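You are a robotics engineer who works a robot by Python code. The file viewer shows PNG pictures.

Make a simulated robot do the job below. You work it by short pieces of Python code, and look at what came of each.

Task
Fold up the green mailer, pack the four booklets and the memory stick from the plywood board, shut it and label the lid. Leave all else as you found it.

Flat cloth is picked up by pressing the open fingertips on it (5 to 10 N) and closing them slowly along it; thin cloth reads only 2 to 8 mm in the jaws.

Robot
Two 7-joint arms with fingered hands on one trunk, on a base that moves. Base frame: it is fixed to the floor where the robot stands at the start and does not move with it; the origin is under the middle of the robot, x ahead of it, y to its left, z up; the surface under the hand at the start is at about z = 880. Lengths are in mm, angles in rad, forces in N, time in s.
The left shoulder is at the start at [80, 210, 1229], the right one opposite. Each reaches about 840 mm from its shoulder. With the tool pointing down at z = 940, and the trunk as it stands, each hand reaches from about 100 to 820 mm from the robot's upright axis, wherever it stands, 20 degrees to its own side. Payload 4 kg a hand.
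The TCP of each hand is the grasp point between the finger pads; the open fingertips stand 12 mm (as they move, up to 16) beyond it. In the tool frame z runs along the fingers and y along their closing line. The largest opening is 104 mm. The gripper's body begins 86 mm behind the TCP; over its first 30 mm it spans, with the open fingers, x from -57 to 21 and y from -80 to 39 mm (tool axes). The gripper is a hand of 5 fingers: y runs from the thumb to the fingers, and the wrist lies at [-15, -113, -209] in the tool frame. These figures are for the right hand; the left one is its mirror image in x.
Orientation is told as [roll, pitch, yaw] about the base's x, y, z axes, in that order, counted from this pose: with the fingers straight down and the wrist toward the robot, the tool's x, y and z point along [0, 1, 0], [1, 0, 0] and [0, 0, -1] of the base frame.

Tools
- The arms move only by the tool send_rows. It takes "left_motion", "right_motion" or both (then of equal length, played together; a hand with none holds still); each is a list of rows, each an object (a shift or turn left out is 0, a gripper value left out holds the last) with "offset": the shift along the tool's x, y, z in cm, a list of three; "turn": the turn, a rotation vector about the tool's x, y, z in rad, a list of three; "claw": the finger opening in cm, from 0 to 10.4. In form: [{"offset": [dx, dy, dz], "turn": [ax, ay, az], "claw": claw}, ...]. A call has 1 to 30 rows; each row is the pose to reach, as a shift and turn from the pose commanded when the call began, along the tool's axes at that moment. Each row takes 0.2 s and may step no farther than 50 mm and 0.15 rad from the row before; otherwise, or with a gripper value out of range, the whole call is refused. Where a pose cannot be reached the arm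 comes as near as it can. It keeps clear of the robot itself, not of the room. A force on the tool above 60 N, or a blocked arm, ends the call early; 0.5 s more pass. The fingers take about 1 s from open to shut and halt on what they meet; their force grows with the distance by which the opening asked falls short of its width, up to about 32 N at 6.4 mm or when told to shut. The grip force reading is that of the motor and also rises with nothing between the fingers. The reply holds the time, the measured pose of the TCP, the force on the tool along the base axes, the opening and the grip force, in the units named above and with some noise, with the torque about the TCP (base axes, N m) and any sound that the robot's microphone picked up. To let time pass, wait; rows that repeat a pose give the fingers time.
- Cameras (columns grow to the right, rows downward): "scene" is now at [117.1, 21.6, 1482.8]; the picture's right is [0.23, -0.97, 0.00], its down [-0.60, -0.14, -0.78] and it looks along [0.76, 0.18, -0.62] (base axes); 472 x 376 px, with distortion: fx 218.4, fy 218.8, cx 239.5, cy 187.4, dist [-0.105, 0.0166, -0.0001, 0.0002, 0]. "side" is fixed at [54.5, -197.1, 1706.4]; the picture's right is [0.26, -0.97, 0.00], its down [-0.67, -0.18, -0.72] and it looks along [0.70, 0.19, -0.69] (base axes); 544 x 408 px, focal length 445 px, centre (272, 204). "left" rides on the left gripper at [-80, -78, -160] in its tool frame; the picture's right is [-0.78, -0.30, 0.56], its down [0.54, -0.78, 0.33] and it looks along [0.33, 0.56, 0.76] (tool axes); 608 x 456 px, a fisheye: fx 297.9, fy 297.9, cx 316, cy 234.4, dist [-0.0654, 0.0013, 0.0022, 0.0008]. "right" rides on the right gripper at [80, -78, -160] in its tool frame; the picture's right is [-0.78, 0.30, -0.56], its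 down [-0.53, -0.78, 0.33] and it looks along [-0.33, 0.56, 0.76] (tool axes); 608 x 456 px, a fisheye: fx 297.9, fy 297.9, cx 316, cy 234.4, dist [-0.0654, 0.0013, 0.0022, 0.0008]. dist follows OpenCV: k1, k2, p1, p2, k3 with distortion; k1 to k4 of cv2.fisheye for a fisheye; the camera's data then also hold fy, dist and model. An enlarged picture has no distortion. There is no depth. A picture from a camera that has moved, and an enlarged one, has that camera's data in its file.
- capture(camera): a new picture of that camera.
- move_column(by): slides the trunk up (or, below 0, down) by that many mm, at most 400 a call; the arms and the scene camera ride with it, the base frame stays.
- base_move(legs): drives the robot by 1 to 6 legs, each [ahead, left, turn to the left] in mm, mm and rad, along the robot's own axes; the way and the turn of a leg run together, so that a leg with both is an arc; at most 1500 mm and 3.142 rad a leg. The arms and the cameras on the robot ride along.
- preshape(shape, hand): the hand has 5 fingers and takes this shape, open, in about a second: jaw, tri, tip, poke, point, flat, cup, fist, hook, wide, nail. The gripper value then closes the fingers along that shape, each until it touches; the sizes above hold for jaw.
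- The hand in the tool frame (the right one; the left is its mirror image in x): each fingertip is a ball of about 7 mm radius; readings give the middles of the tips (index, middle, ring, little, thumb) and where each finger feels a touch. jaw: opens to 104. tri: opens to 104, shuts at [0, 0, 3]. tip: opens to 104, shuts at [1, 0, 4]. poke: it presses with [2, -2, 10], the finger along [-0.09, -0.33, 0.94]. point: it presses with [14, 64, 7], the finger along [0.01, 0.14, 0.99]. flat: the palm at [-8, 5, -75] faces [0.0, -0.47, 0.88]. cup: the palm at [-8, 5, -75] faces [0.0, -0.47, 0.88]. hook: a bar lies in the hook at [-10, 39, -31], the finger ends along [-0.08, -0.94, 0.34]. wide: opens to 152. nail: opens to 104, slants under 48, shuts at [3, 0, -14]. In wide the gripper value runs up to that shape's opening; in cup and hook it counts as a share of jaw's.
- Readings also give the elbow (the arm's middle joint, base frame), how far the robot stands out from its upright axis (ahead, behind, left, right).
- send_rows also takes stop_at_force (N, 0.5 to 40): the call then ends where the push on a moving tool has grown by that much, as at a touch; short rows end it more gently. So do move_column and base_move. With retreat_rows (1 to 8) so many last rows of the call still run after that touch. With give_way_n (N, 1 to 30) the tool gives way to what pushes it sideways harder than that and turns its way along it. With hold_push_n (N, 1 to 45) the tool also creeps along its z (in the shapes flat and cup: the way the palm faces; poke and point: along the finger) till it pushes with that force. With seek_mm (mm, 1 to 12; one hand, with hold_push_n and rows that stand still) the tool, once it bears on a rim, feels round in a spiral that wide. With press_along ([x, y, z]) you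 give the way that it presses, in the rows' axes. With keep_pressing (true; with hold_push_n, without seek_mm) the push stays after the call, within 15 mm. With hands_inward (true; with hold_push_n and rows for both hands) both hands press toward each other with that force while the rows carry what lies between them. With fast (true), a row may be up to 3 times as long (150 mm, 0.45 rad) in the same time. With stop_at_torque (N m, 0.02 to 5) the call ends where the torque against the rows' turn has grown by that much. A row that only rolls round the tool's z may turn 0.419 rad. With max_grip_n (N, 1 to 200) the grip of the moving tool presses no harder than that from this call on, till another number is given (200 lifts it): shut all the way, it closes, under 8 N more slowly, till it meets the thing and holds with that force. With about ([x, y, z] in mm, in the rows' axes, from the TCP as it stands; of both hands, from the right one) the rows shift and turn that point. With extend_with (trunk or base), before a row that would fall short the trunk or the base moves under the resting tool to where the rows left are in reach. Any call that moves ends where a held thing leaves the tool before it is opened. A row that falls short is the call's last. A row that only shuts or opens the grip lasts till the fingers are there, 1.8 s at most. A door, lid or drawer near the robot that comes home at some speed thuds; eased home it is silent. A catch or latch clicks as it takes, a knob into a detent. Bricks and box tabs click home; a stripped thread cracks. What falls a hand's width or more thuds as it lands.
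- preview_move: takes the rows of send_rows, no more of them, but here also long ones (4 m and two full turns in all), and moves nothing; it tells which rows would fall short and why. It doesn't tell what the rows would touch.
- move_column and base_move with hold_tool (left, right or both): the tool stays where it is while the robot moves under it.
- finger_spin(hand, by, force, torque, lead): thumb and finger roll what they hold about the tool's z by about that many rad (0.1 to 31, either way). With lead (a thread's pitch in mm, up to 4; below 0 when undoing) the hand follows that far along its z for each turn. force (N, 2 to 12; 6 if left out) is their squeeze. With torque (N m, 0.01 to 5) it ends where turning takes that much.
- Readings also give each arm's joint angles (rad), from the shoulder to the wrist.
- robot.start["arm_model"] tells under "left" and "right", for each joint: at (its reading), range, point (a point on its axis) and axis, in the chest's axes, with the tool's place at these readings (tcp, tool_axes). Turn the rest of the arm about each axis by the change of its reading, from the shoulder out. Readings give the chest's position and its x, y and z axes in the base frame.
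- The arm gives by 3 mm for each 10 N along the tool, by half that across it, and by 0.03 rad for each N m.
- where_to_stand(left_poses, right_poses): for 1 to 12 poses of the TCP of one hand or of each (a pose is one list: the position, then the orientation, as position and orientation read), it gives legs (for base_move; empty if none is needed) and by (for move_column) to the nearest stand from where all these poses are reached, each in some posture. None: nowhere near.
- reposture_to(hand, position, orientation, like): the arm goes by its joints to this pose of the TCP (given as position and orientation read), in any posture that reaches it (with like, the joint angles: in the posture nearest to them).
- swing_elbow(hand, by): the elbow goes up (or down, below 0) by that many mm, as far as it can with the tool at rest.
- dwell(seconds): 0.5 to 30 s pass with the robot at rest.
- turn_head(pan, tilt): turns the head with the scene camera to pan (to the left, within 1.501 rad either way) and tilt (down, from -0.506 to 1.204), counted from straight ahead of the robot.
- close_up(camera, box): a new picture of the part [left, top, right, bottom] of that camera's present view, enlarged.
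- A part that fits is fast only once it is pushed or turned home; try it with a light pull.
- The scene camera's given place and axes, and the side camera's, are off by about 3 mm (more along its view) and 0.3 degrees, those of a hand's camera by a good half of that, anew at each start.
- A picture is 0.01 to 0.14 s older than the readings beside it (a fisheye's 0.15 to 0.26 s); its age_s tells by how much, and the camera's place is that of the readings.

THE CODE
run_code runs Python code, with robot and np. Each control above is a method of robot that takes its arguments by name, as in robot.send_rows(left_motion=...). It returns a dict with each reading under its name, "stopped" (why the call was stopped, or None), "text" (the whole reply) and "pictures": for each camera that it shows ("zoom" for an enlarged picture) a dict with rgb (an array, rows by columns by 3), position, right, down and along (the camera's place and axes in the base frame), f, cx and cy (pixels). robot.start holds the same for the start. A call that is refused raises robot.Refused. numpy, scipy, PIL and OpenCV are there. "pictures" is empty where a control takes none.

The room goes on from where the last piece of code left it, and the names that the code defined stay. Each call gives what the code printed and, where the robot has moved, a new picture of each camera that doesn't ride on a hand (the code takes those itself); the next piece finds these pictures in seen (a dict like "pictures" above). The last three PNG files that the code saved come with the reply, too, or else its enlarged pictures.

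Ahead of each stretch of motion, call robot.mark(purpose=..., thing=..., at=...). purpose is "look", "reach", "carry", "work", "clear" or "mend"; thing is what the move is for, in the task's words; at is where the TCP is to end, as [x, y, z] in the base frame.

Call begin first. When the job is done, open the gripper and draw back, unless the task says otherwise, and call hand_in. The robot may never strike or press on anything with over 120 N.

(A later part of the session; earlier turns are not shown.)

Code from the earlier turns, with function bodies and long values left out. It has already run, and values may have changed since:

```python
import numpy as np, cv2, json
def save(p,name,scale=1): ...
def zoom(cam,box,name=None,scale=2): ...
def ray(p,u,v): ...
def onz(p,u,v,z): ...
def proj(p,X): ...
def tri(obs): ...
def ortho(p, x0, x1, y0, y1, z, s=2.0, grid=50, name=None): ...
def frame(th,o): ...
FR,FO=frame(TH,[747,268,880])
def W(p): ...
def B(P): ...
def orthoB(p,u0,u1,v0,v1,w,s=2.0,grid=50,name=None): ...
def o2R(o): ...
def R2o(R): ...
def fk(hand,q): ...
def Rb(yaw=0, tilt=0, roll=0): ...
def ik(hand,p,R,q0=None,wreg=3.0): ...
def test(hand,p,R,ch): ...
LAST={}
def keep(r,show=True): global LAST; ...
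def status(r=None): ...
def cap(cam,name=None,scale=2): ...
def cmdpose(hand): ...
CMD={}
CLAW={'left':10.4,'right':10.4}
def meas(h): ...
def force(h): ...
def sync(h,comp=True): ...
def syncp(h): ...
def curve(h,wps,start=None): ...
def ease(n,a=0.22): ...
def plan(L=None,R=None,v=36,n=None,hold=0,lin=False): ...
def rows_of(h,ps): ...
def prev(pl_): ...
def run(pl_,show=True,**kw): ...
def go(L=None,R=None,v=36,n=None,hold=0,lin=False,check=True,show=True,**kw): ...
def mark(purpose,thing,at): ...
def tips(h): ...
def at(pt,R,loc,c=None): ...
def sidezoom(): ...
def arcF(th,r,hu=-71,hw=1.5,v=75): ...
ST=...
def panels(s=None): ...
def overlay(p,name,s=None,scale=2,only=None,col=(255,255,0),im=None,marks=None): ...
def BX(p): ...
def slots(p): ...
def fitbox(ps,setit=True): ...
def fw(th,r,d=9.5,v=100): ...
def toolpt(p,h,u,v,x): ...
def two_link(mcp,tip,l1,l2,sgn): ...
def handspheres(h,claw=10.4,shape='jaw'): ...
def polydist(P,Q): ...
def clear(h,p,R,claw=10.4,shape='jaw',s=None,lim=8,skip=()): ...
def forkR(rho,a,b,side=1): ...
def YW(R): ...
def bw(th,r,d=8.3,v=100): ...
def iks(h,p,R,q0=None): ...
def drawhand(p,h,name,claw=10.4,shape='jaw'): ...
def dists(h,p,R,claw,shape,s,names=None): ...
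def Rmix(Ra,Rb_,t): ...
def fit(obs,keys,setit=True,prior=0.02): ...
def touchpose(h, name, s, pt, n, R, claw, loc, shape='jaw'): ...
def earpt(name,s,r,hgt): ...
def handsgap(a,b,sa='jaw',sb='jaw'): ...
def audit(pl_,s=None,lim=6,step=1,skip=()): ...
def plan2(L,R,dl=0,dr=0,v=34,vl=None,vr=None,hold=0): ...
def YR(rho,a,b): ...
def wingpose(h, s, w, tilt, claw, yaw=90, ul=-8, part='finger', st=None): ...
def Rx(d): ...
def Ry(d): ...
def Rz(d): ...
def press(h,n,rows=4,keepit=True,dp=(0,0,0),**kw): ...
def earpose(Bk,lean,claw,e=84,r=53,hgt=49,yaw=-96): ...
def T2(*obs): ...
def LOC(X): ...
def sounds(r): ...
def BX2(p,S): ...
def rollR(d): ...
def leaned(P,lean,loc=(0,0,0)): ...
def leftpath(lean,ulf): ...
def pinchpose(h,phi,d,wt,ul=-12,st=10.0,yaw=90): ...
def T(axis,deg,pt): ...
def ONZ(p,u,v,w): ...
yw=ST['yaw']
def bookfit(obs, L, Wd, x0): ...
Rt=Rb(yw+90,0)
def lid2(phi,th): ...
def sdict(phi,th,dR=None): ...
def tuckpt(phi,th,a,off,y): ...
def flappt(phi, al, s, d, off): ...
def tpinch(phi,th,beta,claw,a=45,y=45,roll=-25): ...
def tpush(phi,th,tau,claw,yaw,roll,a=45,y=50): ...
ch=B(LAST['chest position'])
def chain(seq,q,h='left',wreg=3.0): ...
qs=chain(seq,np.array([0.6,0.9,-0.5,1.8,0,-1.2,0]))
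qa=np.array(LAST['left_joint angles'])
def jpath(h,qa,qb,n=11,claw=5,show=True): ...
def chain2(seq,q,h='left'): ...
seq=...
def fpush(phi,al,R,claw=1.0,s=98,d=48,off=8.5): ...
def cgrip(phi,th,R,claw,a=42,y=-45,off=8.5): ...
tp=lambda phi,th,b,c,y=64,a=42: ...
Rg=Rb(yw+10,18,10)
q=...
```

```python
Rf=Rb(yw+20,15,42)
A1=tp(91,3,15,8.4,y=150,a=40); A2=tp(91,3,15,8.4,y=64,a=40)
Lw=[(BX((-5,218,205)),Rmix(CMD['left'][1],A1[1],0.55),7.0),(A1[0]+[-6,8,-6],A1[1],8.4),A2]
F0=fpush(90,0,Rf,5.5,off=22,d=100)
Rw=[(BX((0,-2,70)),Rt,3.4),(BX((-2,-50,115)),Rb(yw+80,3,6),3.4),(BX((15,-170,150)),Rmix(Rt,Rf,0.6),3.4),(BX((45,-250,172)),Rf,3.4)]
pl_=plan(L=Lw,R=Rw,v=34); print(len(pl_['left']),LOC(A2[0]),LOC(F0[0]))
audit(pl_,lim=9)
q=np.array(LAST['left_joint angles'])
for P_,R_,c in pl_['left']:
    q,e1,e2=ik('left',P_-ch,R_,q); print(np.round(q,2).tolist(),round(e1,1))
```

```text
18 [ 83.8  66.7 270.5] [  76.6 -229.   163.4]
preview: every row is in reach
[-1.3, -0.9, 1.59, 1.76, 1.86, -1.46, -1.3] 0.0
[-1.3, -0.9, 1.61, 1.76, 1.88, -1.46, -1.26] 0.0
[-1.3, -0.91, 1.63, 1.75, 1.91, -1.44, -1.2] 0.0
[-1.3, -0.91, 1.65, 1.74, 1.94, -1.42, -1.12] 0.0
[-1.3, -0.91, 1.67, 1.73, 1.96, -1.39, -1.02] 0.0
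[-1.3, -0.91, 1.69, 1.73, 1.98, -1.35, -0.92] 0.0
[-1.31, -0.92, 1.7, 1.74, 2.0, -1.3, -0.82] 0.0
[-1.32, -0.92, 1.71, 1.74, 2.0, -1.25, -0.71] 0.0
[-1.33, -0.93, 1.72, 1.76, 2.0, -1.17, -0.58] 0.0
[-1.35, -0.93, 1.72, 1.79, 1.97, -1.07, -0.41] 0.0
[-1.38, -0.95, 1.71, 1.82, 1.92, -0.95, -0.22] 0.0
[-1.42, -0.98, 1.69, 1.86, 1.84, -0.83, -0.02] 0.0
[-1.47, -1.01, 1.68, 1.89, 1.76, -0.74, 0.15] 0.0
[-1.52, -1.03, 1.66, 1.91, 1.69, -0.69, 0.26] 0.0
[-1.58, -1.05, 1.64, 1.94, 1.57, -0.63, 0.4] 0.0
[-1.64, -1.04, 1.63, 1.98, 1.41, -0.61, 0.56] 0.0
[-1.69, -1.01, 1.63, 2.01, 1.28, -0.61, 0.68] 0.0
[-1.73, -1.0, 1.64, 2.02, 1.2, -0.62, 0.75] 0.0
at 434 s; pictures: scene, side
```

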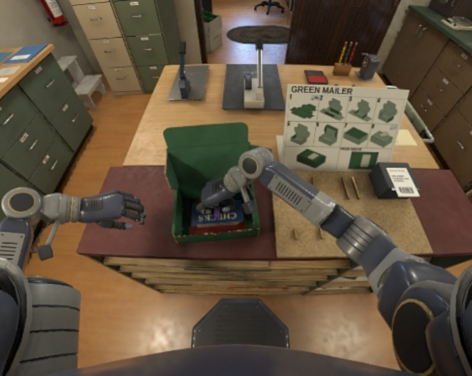

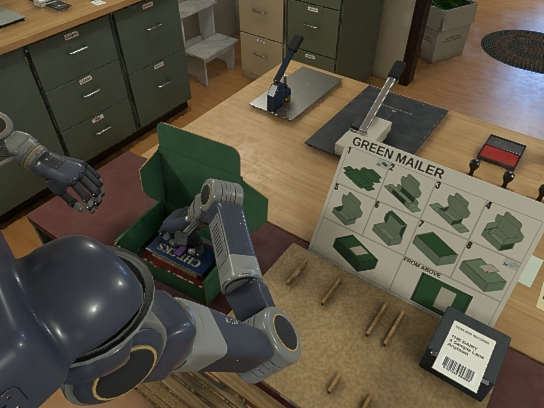

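```python
Rw[-1]=(BX((70,-232,166)),Rf,3.4); Rw[2]=(BX((10,-175,150)),Rmix(Rt,Rf,0.6),3.4)
pl_=plan(L=Lw,R=Rw,v=34); ok=audit(pl_,lim=9); assert ok
mark('reach',"mailer's tuck flap and right dust flap",A2[0])
r=run(pl_,max_grip_n=25)
r=robot.preshape(shape='jaw',hand='right'); keep(r,False); CLAW['right']=r['right_width']/10; print(r['right_width'],r['right_fingertips'])
pl=cap('left','pl.png'); p=cap('right','p.png'); zs=zoom('scene',[140,110,300,260],'zs.png')
```

```text
preview: every row is in reach
t=438.3 stopped=None
 L p=[ 24.5 -45.6 268.6] rpy=[-49.8 -16.9   6. ] F=[-0.7  0.4  0.3] w=84.3 g=0.1 q=[-1.73, -0.9, 1.7, 2.04, 1.18, -0.7, 0.7] elb=[-380.  247.  236.]
 R p=[  43.9 -343.6  166.4] rpy=[ 41.8 -15.2  26.6] F=[ 0.2 -0.5 -0.1] w=33.8 g=0.1 q=[0.85, 0.58, -0.72, 1.47, 1.42, -1.36, -0.31] elb=[-304. -531.  160.]
  * left joints allow a turn about the tool's z of: [0.175, -0.349]
  * right joints allow a turn about the tool's z of: [3.316, -1.571]
95.9 [[5.6, 57.0, 3.3], [-11.2, 55.3, 4.4], [-28.1, 51.2, 2.2], [-41.9, 47.5, -14.8], [1.0, -58.4, 2.0]]
at 442 s; pictures: scene, side, pl.png, p.png, zs.png
```

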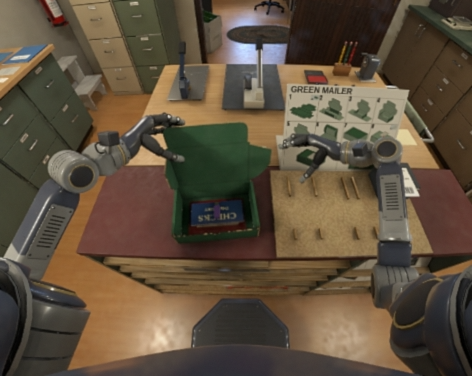

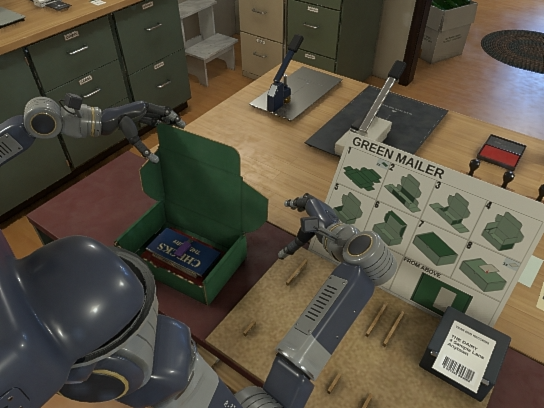

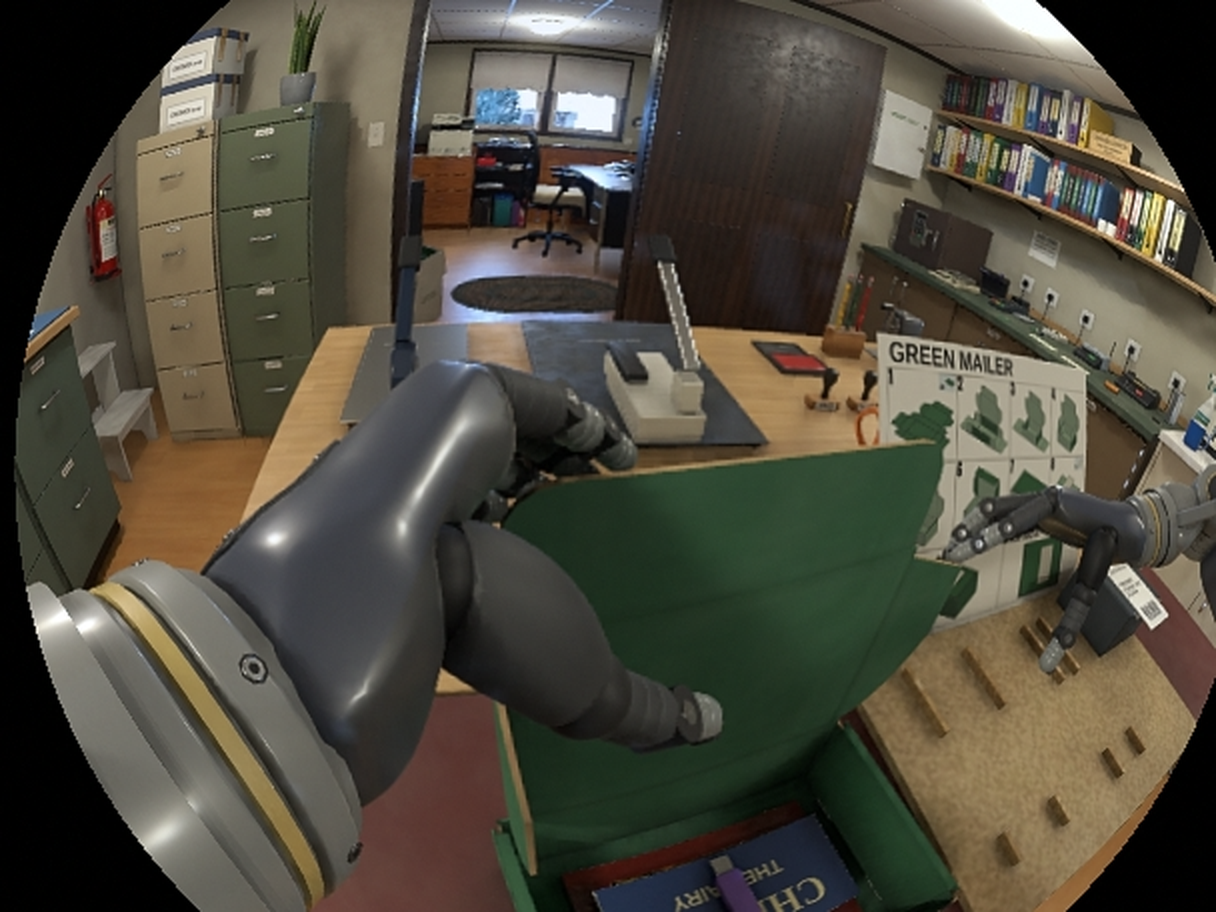

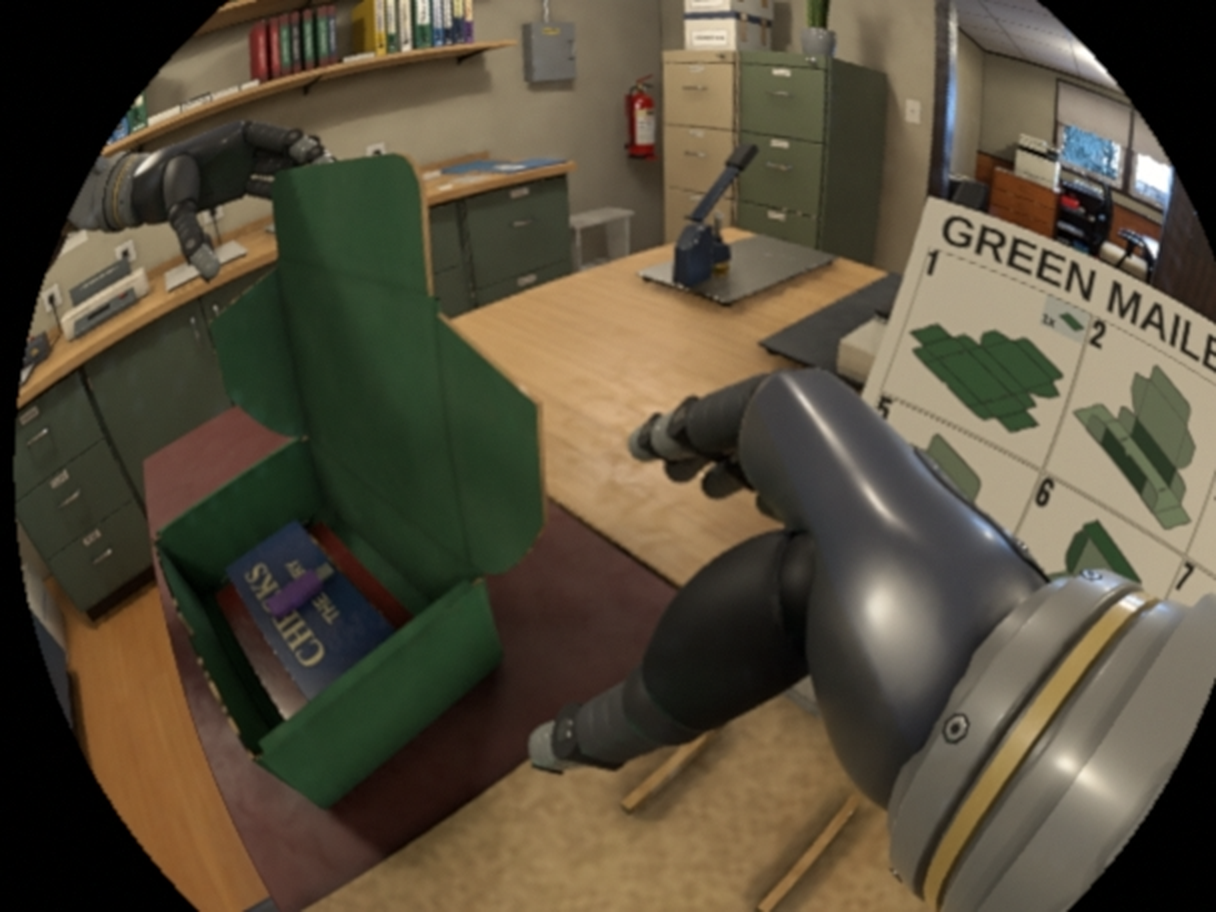

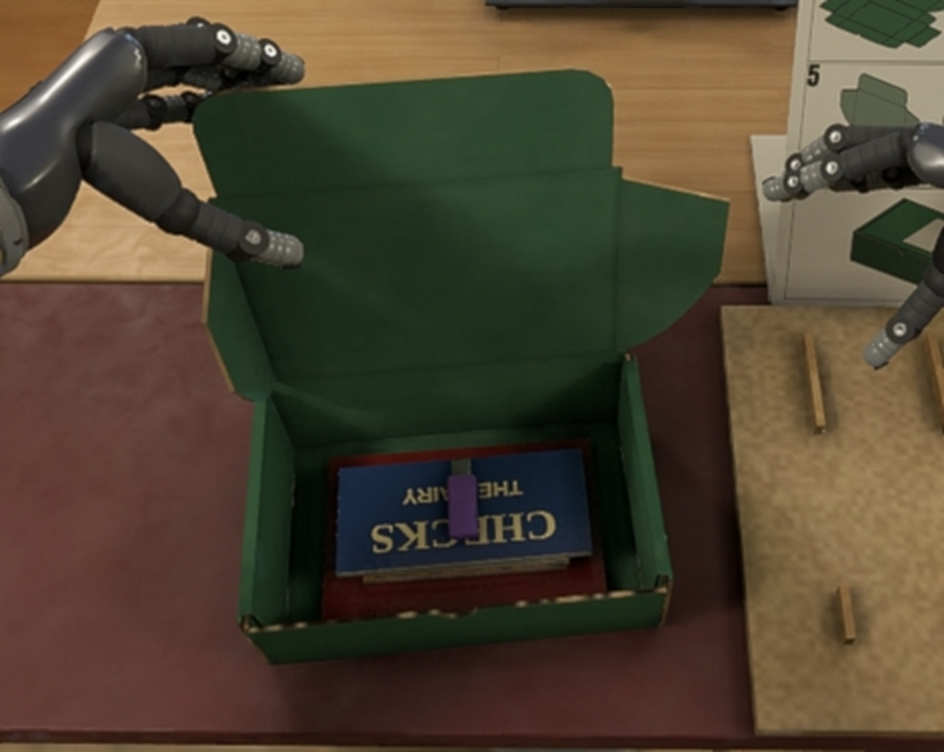

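```python
mark('work',"mailer's tuck flap",tp(88,100,-8,0,a=41)[0])
r=go(L=[tp(91,12,6,0.0,a=41)],n=5,hold=3,max_grip_n=15)
print(r['left_fingertips'],r['left_moment'])
pl=cap('left','pl.png'); p=cap('right','p.png')
```

```text
preview: every row is in reach
t=448.0 stopped=None
 L p=[ 17.5 -47.4 270.9] rpy=[-49.8 -16.9   6. ] F=[0.3 0.7 0.3] w=7.9 g=15.2 q=[-1.71, -0.9, 1.69, 2.06, 1.17, -0.72, 0.71] elb=[-380.  246.  233.]
 R p=[  44.  -343.2  166.4] rpy=[ 41.8 -15.2  26.6] F=[-1.3  0.9 -0.5] w=96.0 g=0.0 q=[0.85, 0.58, -0.72, 1.47, 1.42, -1.36, -0.31] elb=[-304. -531.  160.]
  * left_mean force: [0.54, -0.16, 0.0]
  * left_touch: [[-7.0, 11.6, 1.7], [9.9, 6.4, 3.0], [26.2, 3.7, -2.0], None, [0.0, 6.4, 2.2]]
  * right_mean force: [-0.09, 0.0, 0.02]
  * left joints allow a turn about the tool's z of: [0.175, -0.349]
[[-6.1, 16.6, 2.9], [10.5, 12.0, 4.2], [27.6, 10.1, -0.4], [42.5, 13.8, -11.5], [-1.8, 1.0, 0.7]] [0.01, 0.0, -0.03]
at 450 s; pictures: scene, side, pl.png, p.png
```

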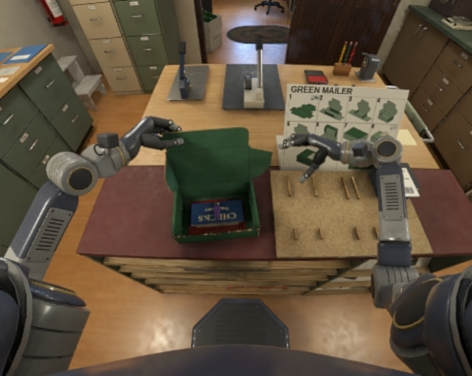

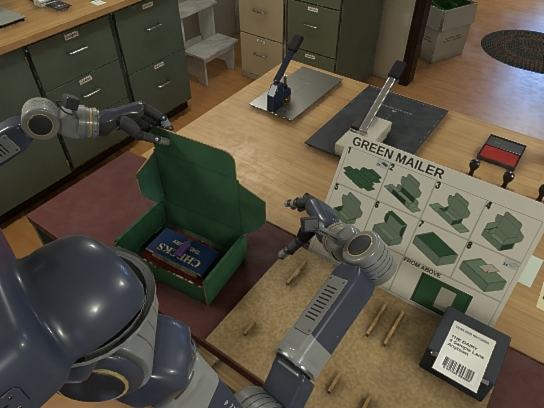

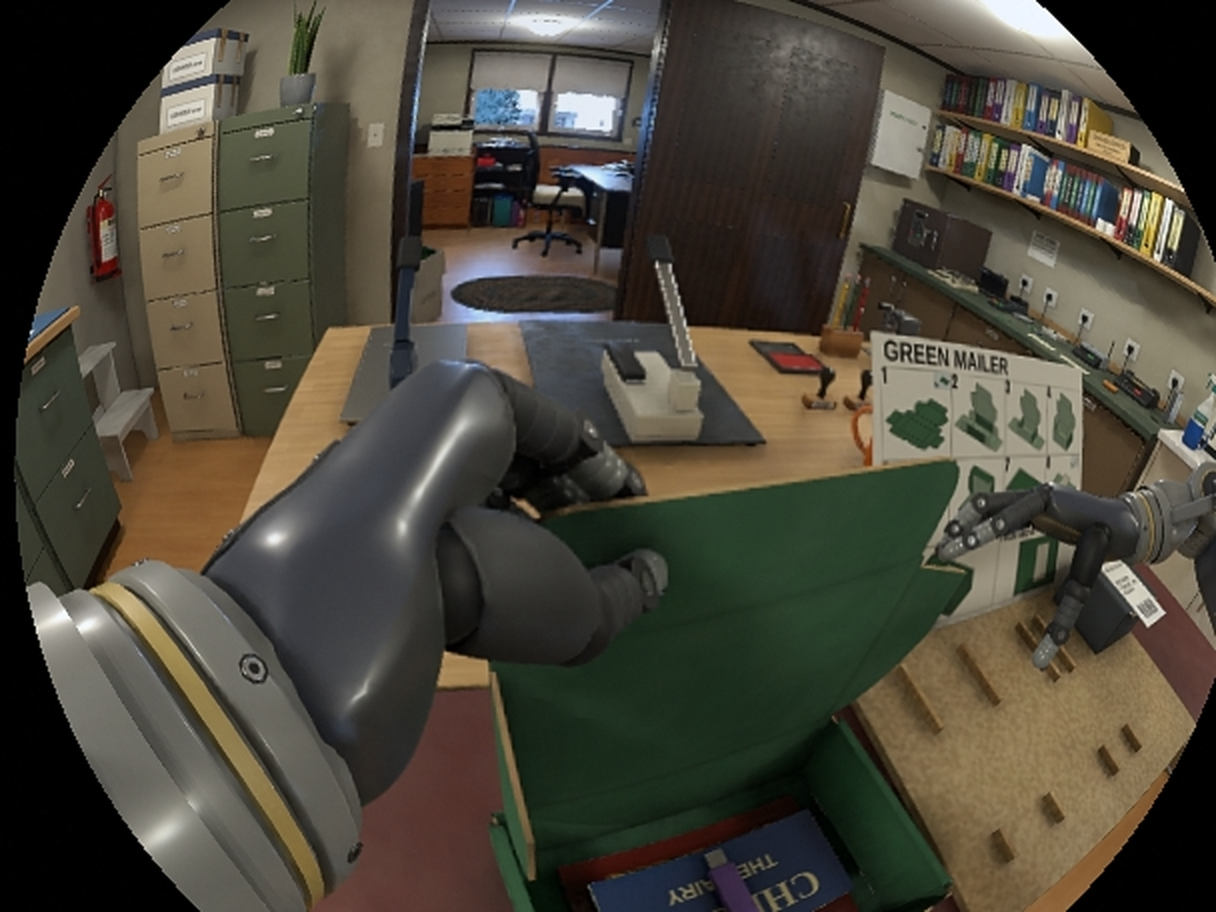

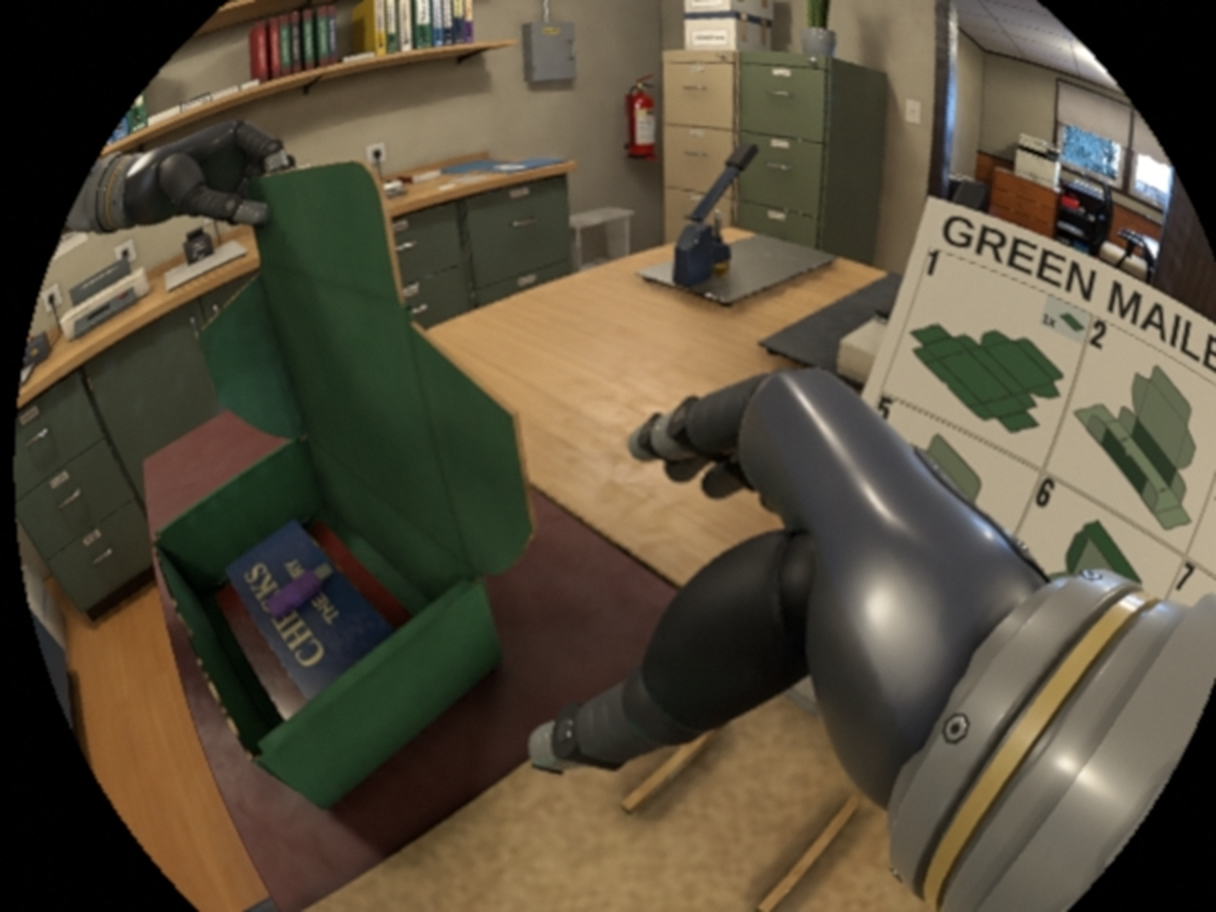

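```python
zs=zoom('scene',[140,110,300,260])
fit([(p,'lid',1,411,310),(p,'dR',4,514,414),(pl,'lid',1,927,556),(pl,'tuck',2,955,462)],['lid','tuck'])
PL=np.array([0,8.,2.2]); Pm,Rm=meas('left'); X=LOC(Pm+Rm@PL); phi=180-ST['Bk']-ST['lid']; H,el,nl,C,et,nt=lid2(phi,ST['tuck'])
print(X,phi,'a',(X[[0,2]]-C)@et,'off',(X[[0,2]]-C)@nt, LOC(CMD['left'][0]+CMD['left'][1]@PL))
def tq(phi,th,beta,claw=0.0,a=41,y=64,roll=-50):
    R=Rb(ST['yaw'],90-(phi-th)+beta,roll); return (tuckpt(phi,th,a,0,y)-R@PL,R,claw)
aa=float((LOC(CMD['left'][0]+CMD['left'][1]@PL)[[0,2]]-C)@et); yy=float(LOC(CMD['left'][0]+CMD['left'][1]@PL)[1]); print(aa,yy)
pl_=plan(L=[tq(89,20,16,a=aa-1,y=yy),tq(89,35,14,a=aa-1.5,y=yy),tq(88,50,10,a=aa-1.5,y=yy)],n=8,hold=2); 
ok=prev(pl_); assert ok
r=run(pl_); print(r['left_fingertips'],r['left_moment'])
pl=cap('left','pl.png'); p=cap('right','p.png')
```

```text
{'lid': 3.2, 'tuck': -4.3} err [0.8 3.9 2.1 2.7]
[ 82.8  63.1 271.9] 90.06451679709212 a 43.31436868493916 off -3.8956163119374536 [ 85.4  65.  271.7]
43.39332297192373 64.99585777605465
preview: every row is in reach
t=455.4 stopped=None
 L p=[-20.9 -51.5 253.9] rpy=[-50.2 -62.4   6.6] F=[-2.3  1.  11.6] w=7.6 g=15.1 q=[-0.75, -0.38, 0.9, 1.96, 2.17, -0.66, -1.34] elb=[-496.   80.  147.]
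 R p=[  41.  -344.5  166.5] rpy=[ 41.8 -15.3  26.4] F=[-0.  -0.2 -1. ] w=96.0 g=0.2 q=[0.85, 0.58, -0.72, 1.46, 1.42, -1.36, -0.31] elb=[-300. -528.  162.]
  * left_mean force: [-2.58, 1.82, 12.42]
  * left_touch: [[-9.1, 27.0, -21.7], [9.6, 6.5, 1.9], None, None, [-0.2, 5.7, 4.2]]
  * right_mean force: [0.03, 0.19, 0.16]
  * left joints allow a turn about the tool's z of: [2.967, -1.222]
[[-6.5, 18.9, 3.5], [11.4, 10.4, 3.4], [27.5, 8.1, 0.0], [42.3, 12.3, -11.7], [-3.4, 3.8, 0.1]] [0.12, 0.11, -0.03]
at 458 s; pictures: scene, side, pl.png, p.png
```

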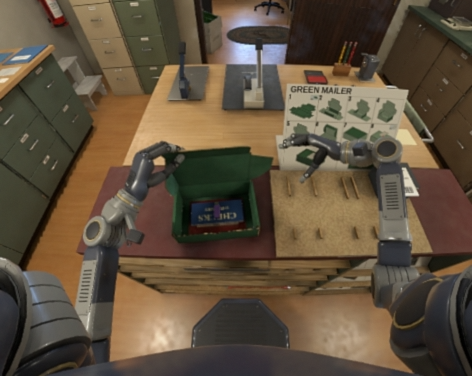

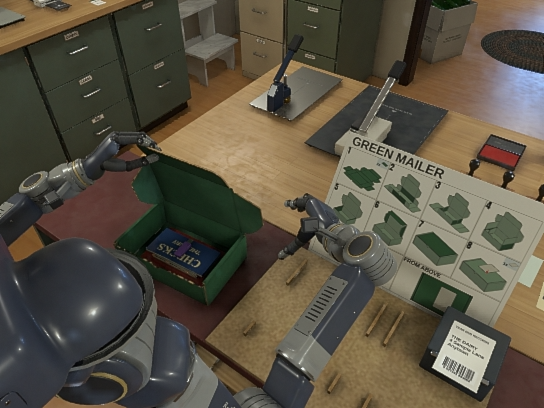

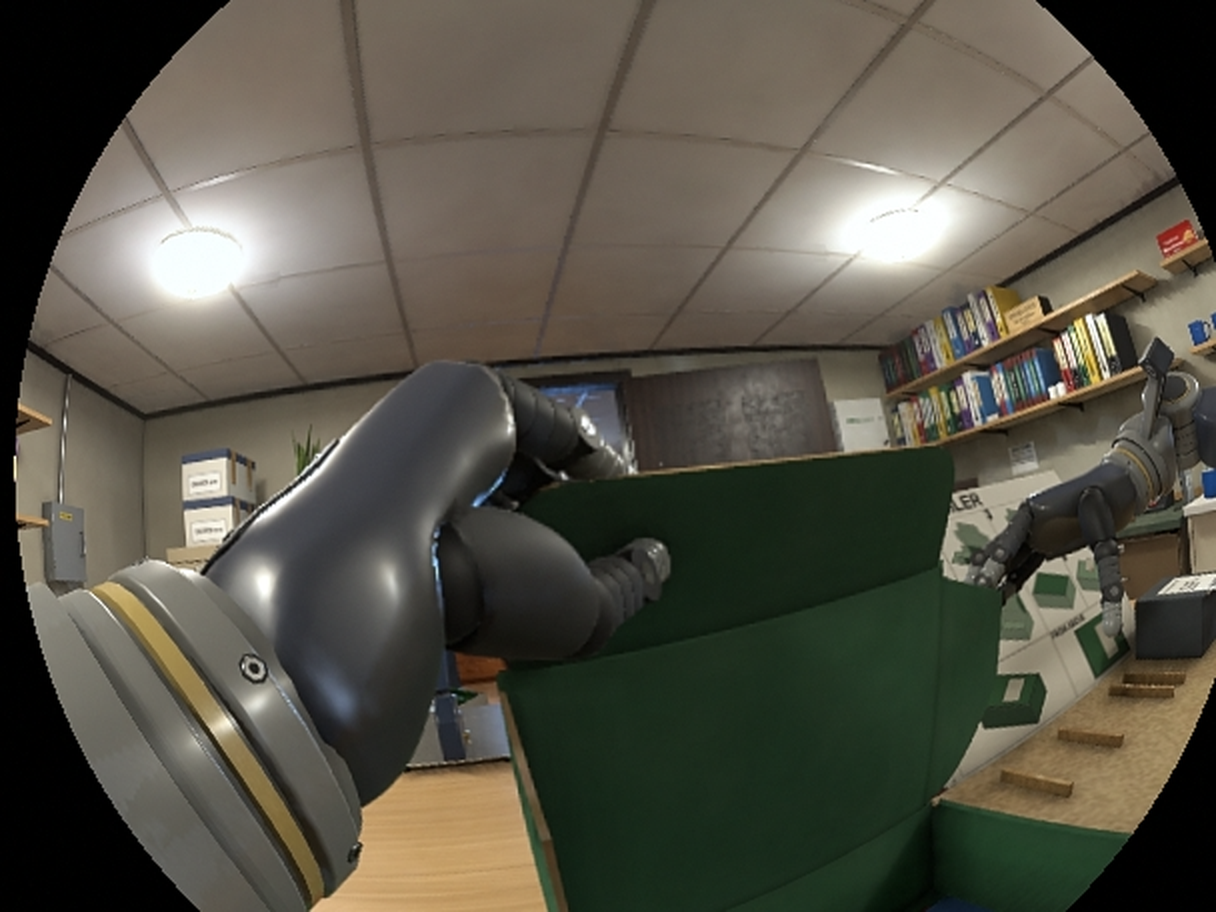

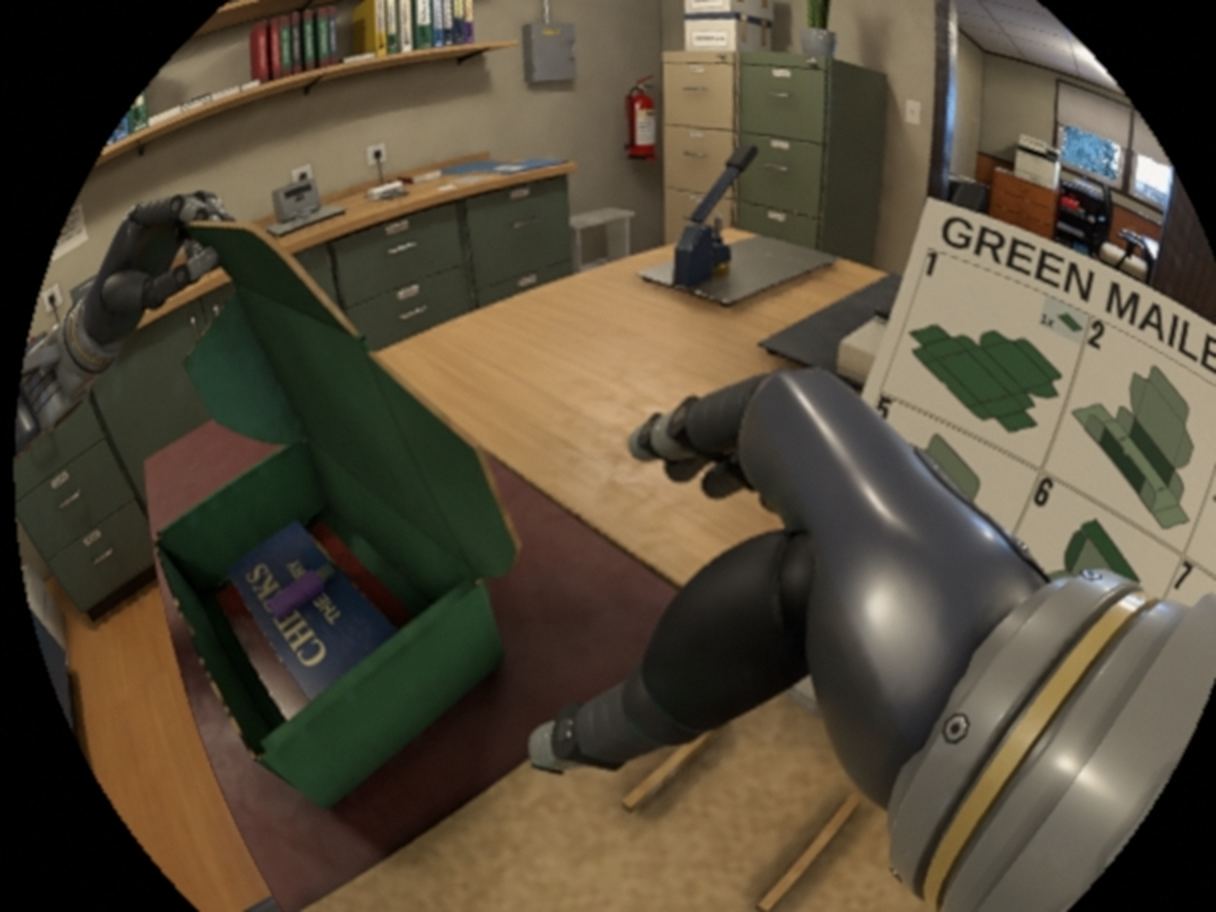

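```python
zs=zoom('scene',[140,110,300,260],'zs.png'); zz=zoom('side',[100,110,300,310],'zz.png')
def moments(h='left'):
    Pm,Rm=meas(h); F=FR.T@np.array(LAST.get(h+'_mean force',LAST[h+'_wrist_force'])); M=FR.T@np.array(LAST[h+'_moment'])
    phi=180-ST['Bk']-ST['lid']; H,el,nl,C,et,nt=lid2(phi,ST['tuck']); ey=BX((0,1,0))-BX((0,0,0)); out=[]
    for Q in (C,H):
        rr=(Pm-BX((Q[0],0,Q[1])))/1000; out.append(round(float((M+np.cross(rr,F))@ey),3))
    print('phi',round(phi,1),'theta',round(ST['tuck'],1),'M tuck, lid',out,'F',np.round(F,2))
fit([(p,'lid',1,357,334),(p,'dR',4,479,448),(pl,'lid',1,941,563),(pl,'lid',2,500,672),(pl,'tuck',2,948,452)],['lid','tuck'])
moments()
overlay(p,'a.png')
```

```text
{'lid': 12.9, 'tuck': 13.9} err [3.  1.7 1.9 4.1 2.1]
phi 80.4 theta 13.9 M tuck, lid [0.322, 0.194] F [-3.1  0.8 12.4]
at 460 s; pictures: zs.png, zz.png, a.png
```

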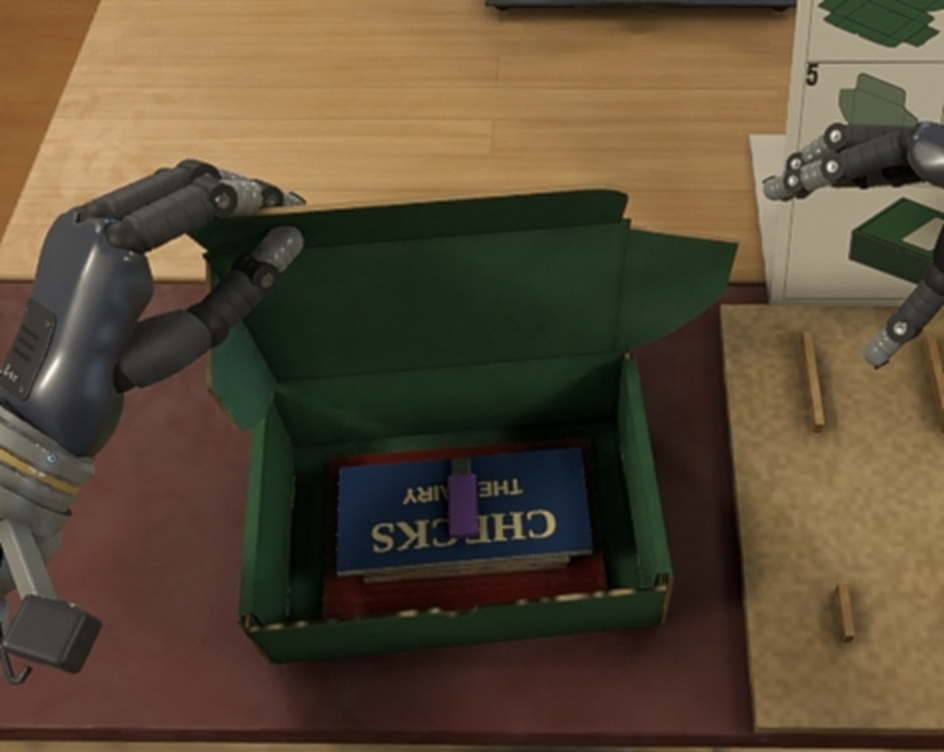

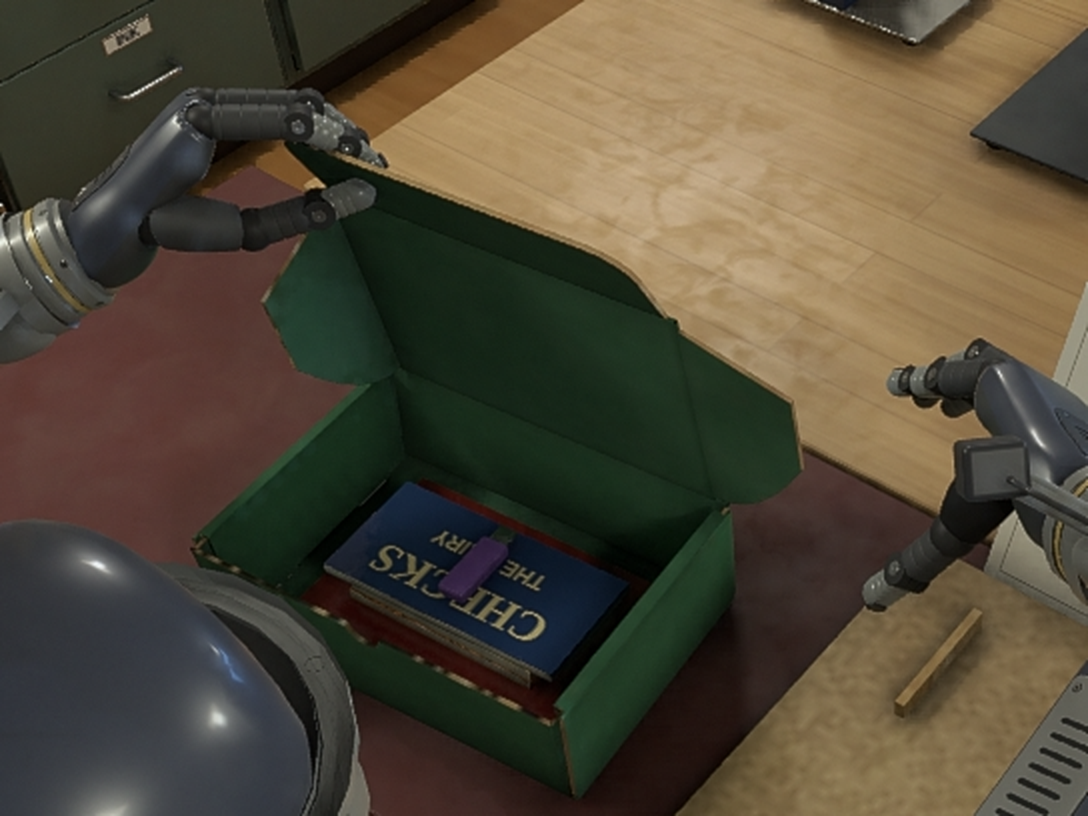

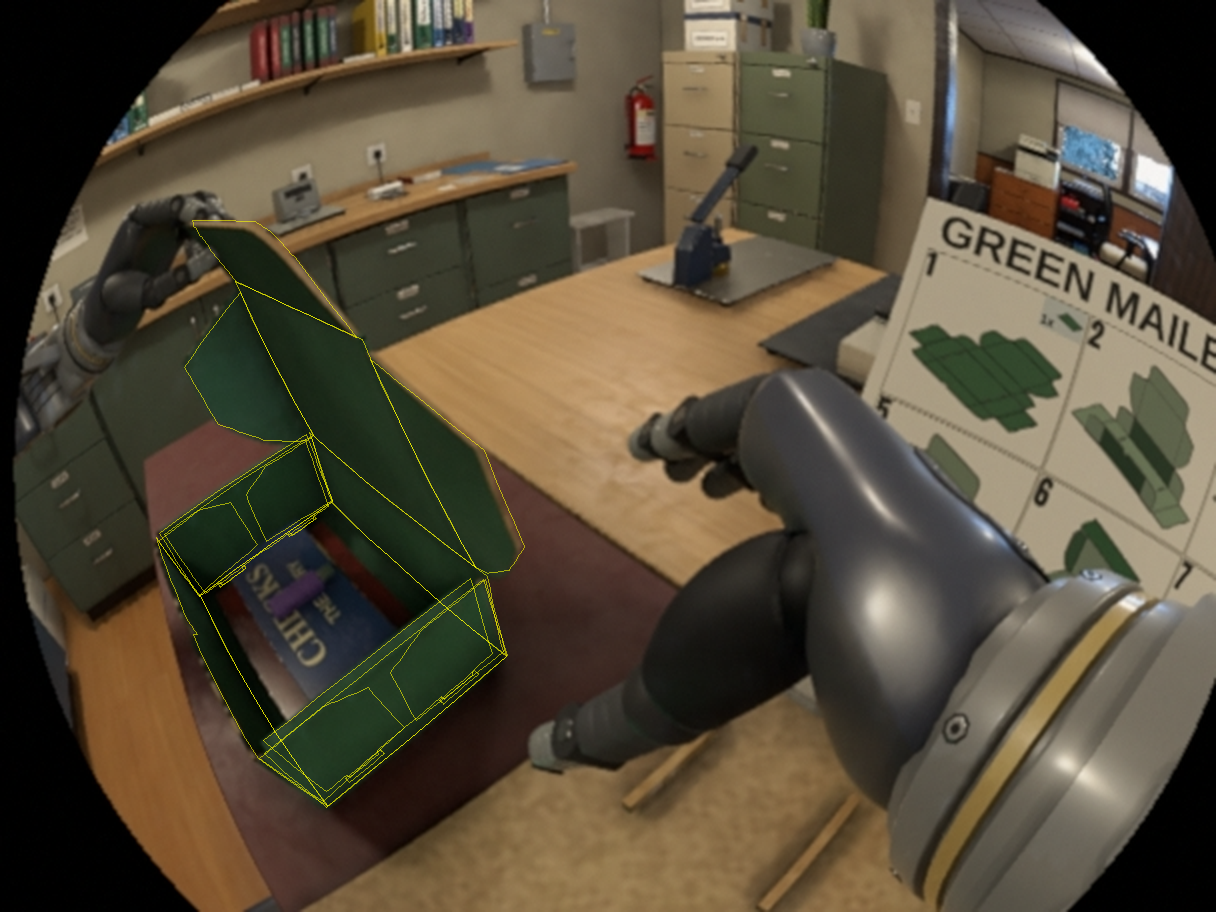

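```python
Pm,Rm=meas('left'); X=LOC(Pm+Rm@PL); phi=180-ST['Bk']-ST['lid']; H,el,nl,C,et,nt=lid2(phi,ST['tuck'])
Xc=LOC(CMD['left'][0]+CMD['left'][1]@PL)
print(X,Xc,phi,'a',(X[[0,2]]-C)@et,'off',(X[[0,2]]-C)@nt)
for t in LAST['left_touch']:
    if t: Y=LOC(Pm+Rm@np.array(t)); print(np.round(Y),round((Y[[0,2]]-C)@et,1),round((Y[[0,2]]-C)@nt,1))
pl_=plan(L=[tq(81,32,28,a=34,y=65),tq(82,50,20,a=34,y=65),tq(83,66,14,a=34,y=65)],n=7,hold=2)
for P_,R_,c in pl_['left']: print(np.round(LOC(P_+R_@PL),1))
print(prev(pl_))
```

```text
[ 41.   63.3 260.3] [ 44.8  65.  254.1] 80.36654438254459 a 37.888264440159226 off -1.5916003758485644
[ 30.  76. 288.] 67.2 -0.9
[ 47.  70. 256.] 31.4 1.7
[ 41.  62. 258.] 35.6 -2.7
[ 42.1  65.  253.8]
[ 37.6  65.  252.5]
[ 35.  65. 250.]
[ 33.3  65.  246.1]
[ 32.7  65.  242.5]
[ 32.2  65.  238.9]
[ 32.   65.  237.2]
[ 32.   65.  237.2]
[ 32.   65.  237.2]
preview: every row is in reach
True
at 463 s; pictures: scene, side
```

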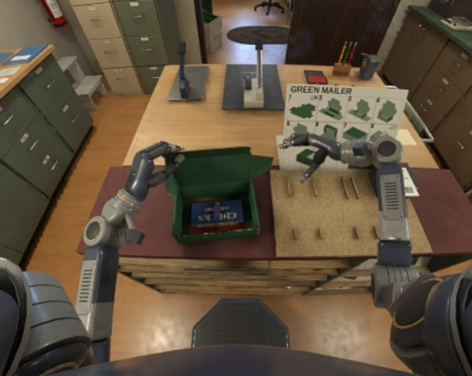

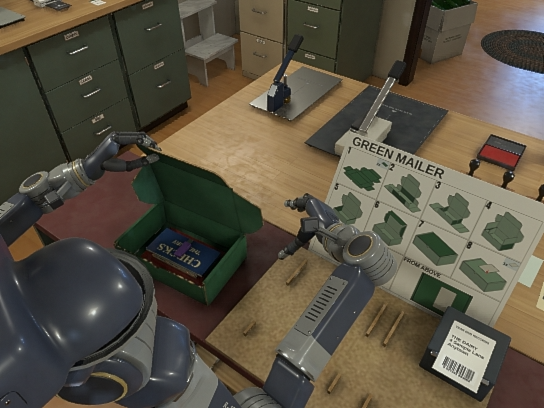

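```python
pl_=plan(L=[tq(81,32,30,a=37,y=65),tq(82,50,22,a=37,y=65),tq(83,66,15,a=37,y=65)],n=7,hold=2)
r=run(pl_,max_grip_n=22); print(r['left_fingertips'],r['left_moment'])
pl=cap('left','pl.png'); p=cap('right','p.png')
```

```text
t=466.9 stopped=None
 L p=[-32.4 -52.7 233.9] rpy=[-66.5 -88.4  23.1] F=[-1.7 -0.4  9.9] w=9.5 g=21.7 q=[-0.5, -0.22, 0.72, 1.64, 2.48, -1.16, -2.01] elb=[-469.   41.  129.]
 R p=[  41.9 -343.7  166.4] rpy=[ 41.8 -15.3  26.4] F=[-0.3  0.4 -0.2] w=96.0 g=0.0 q=[0.85, 0.58, -0.72, 1.47, 1.42, -1.36, -0.31] elb=[-300. -531.  164.]
  * left_mean force: [-1.57, -0.54, 8.78]
  * left_touch: [[-8.6, 14.0, 1.9], [7.8, 7.8, 2.3], [25.5, 2.6, -1.9], None, [-0.8, 7.9, 1.6]]
  * right_mean force: [0.23, 0.04, -0.07]
  * left joints allow a turn about the tool's z of: [1.92, -1.92]
[[-7.5, 17.7, 2.8], [9.6, 12.1, 3.4], [26.9, 8.8, 0.2], [42.3, 12.3, -11.7], [-2.1, 4.0, -1.3]] [-0.03, -0.04, 0.02]
at 469 s; pictures: scene, side, pl.png, p.png
```

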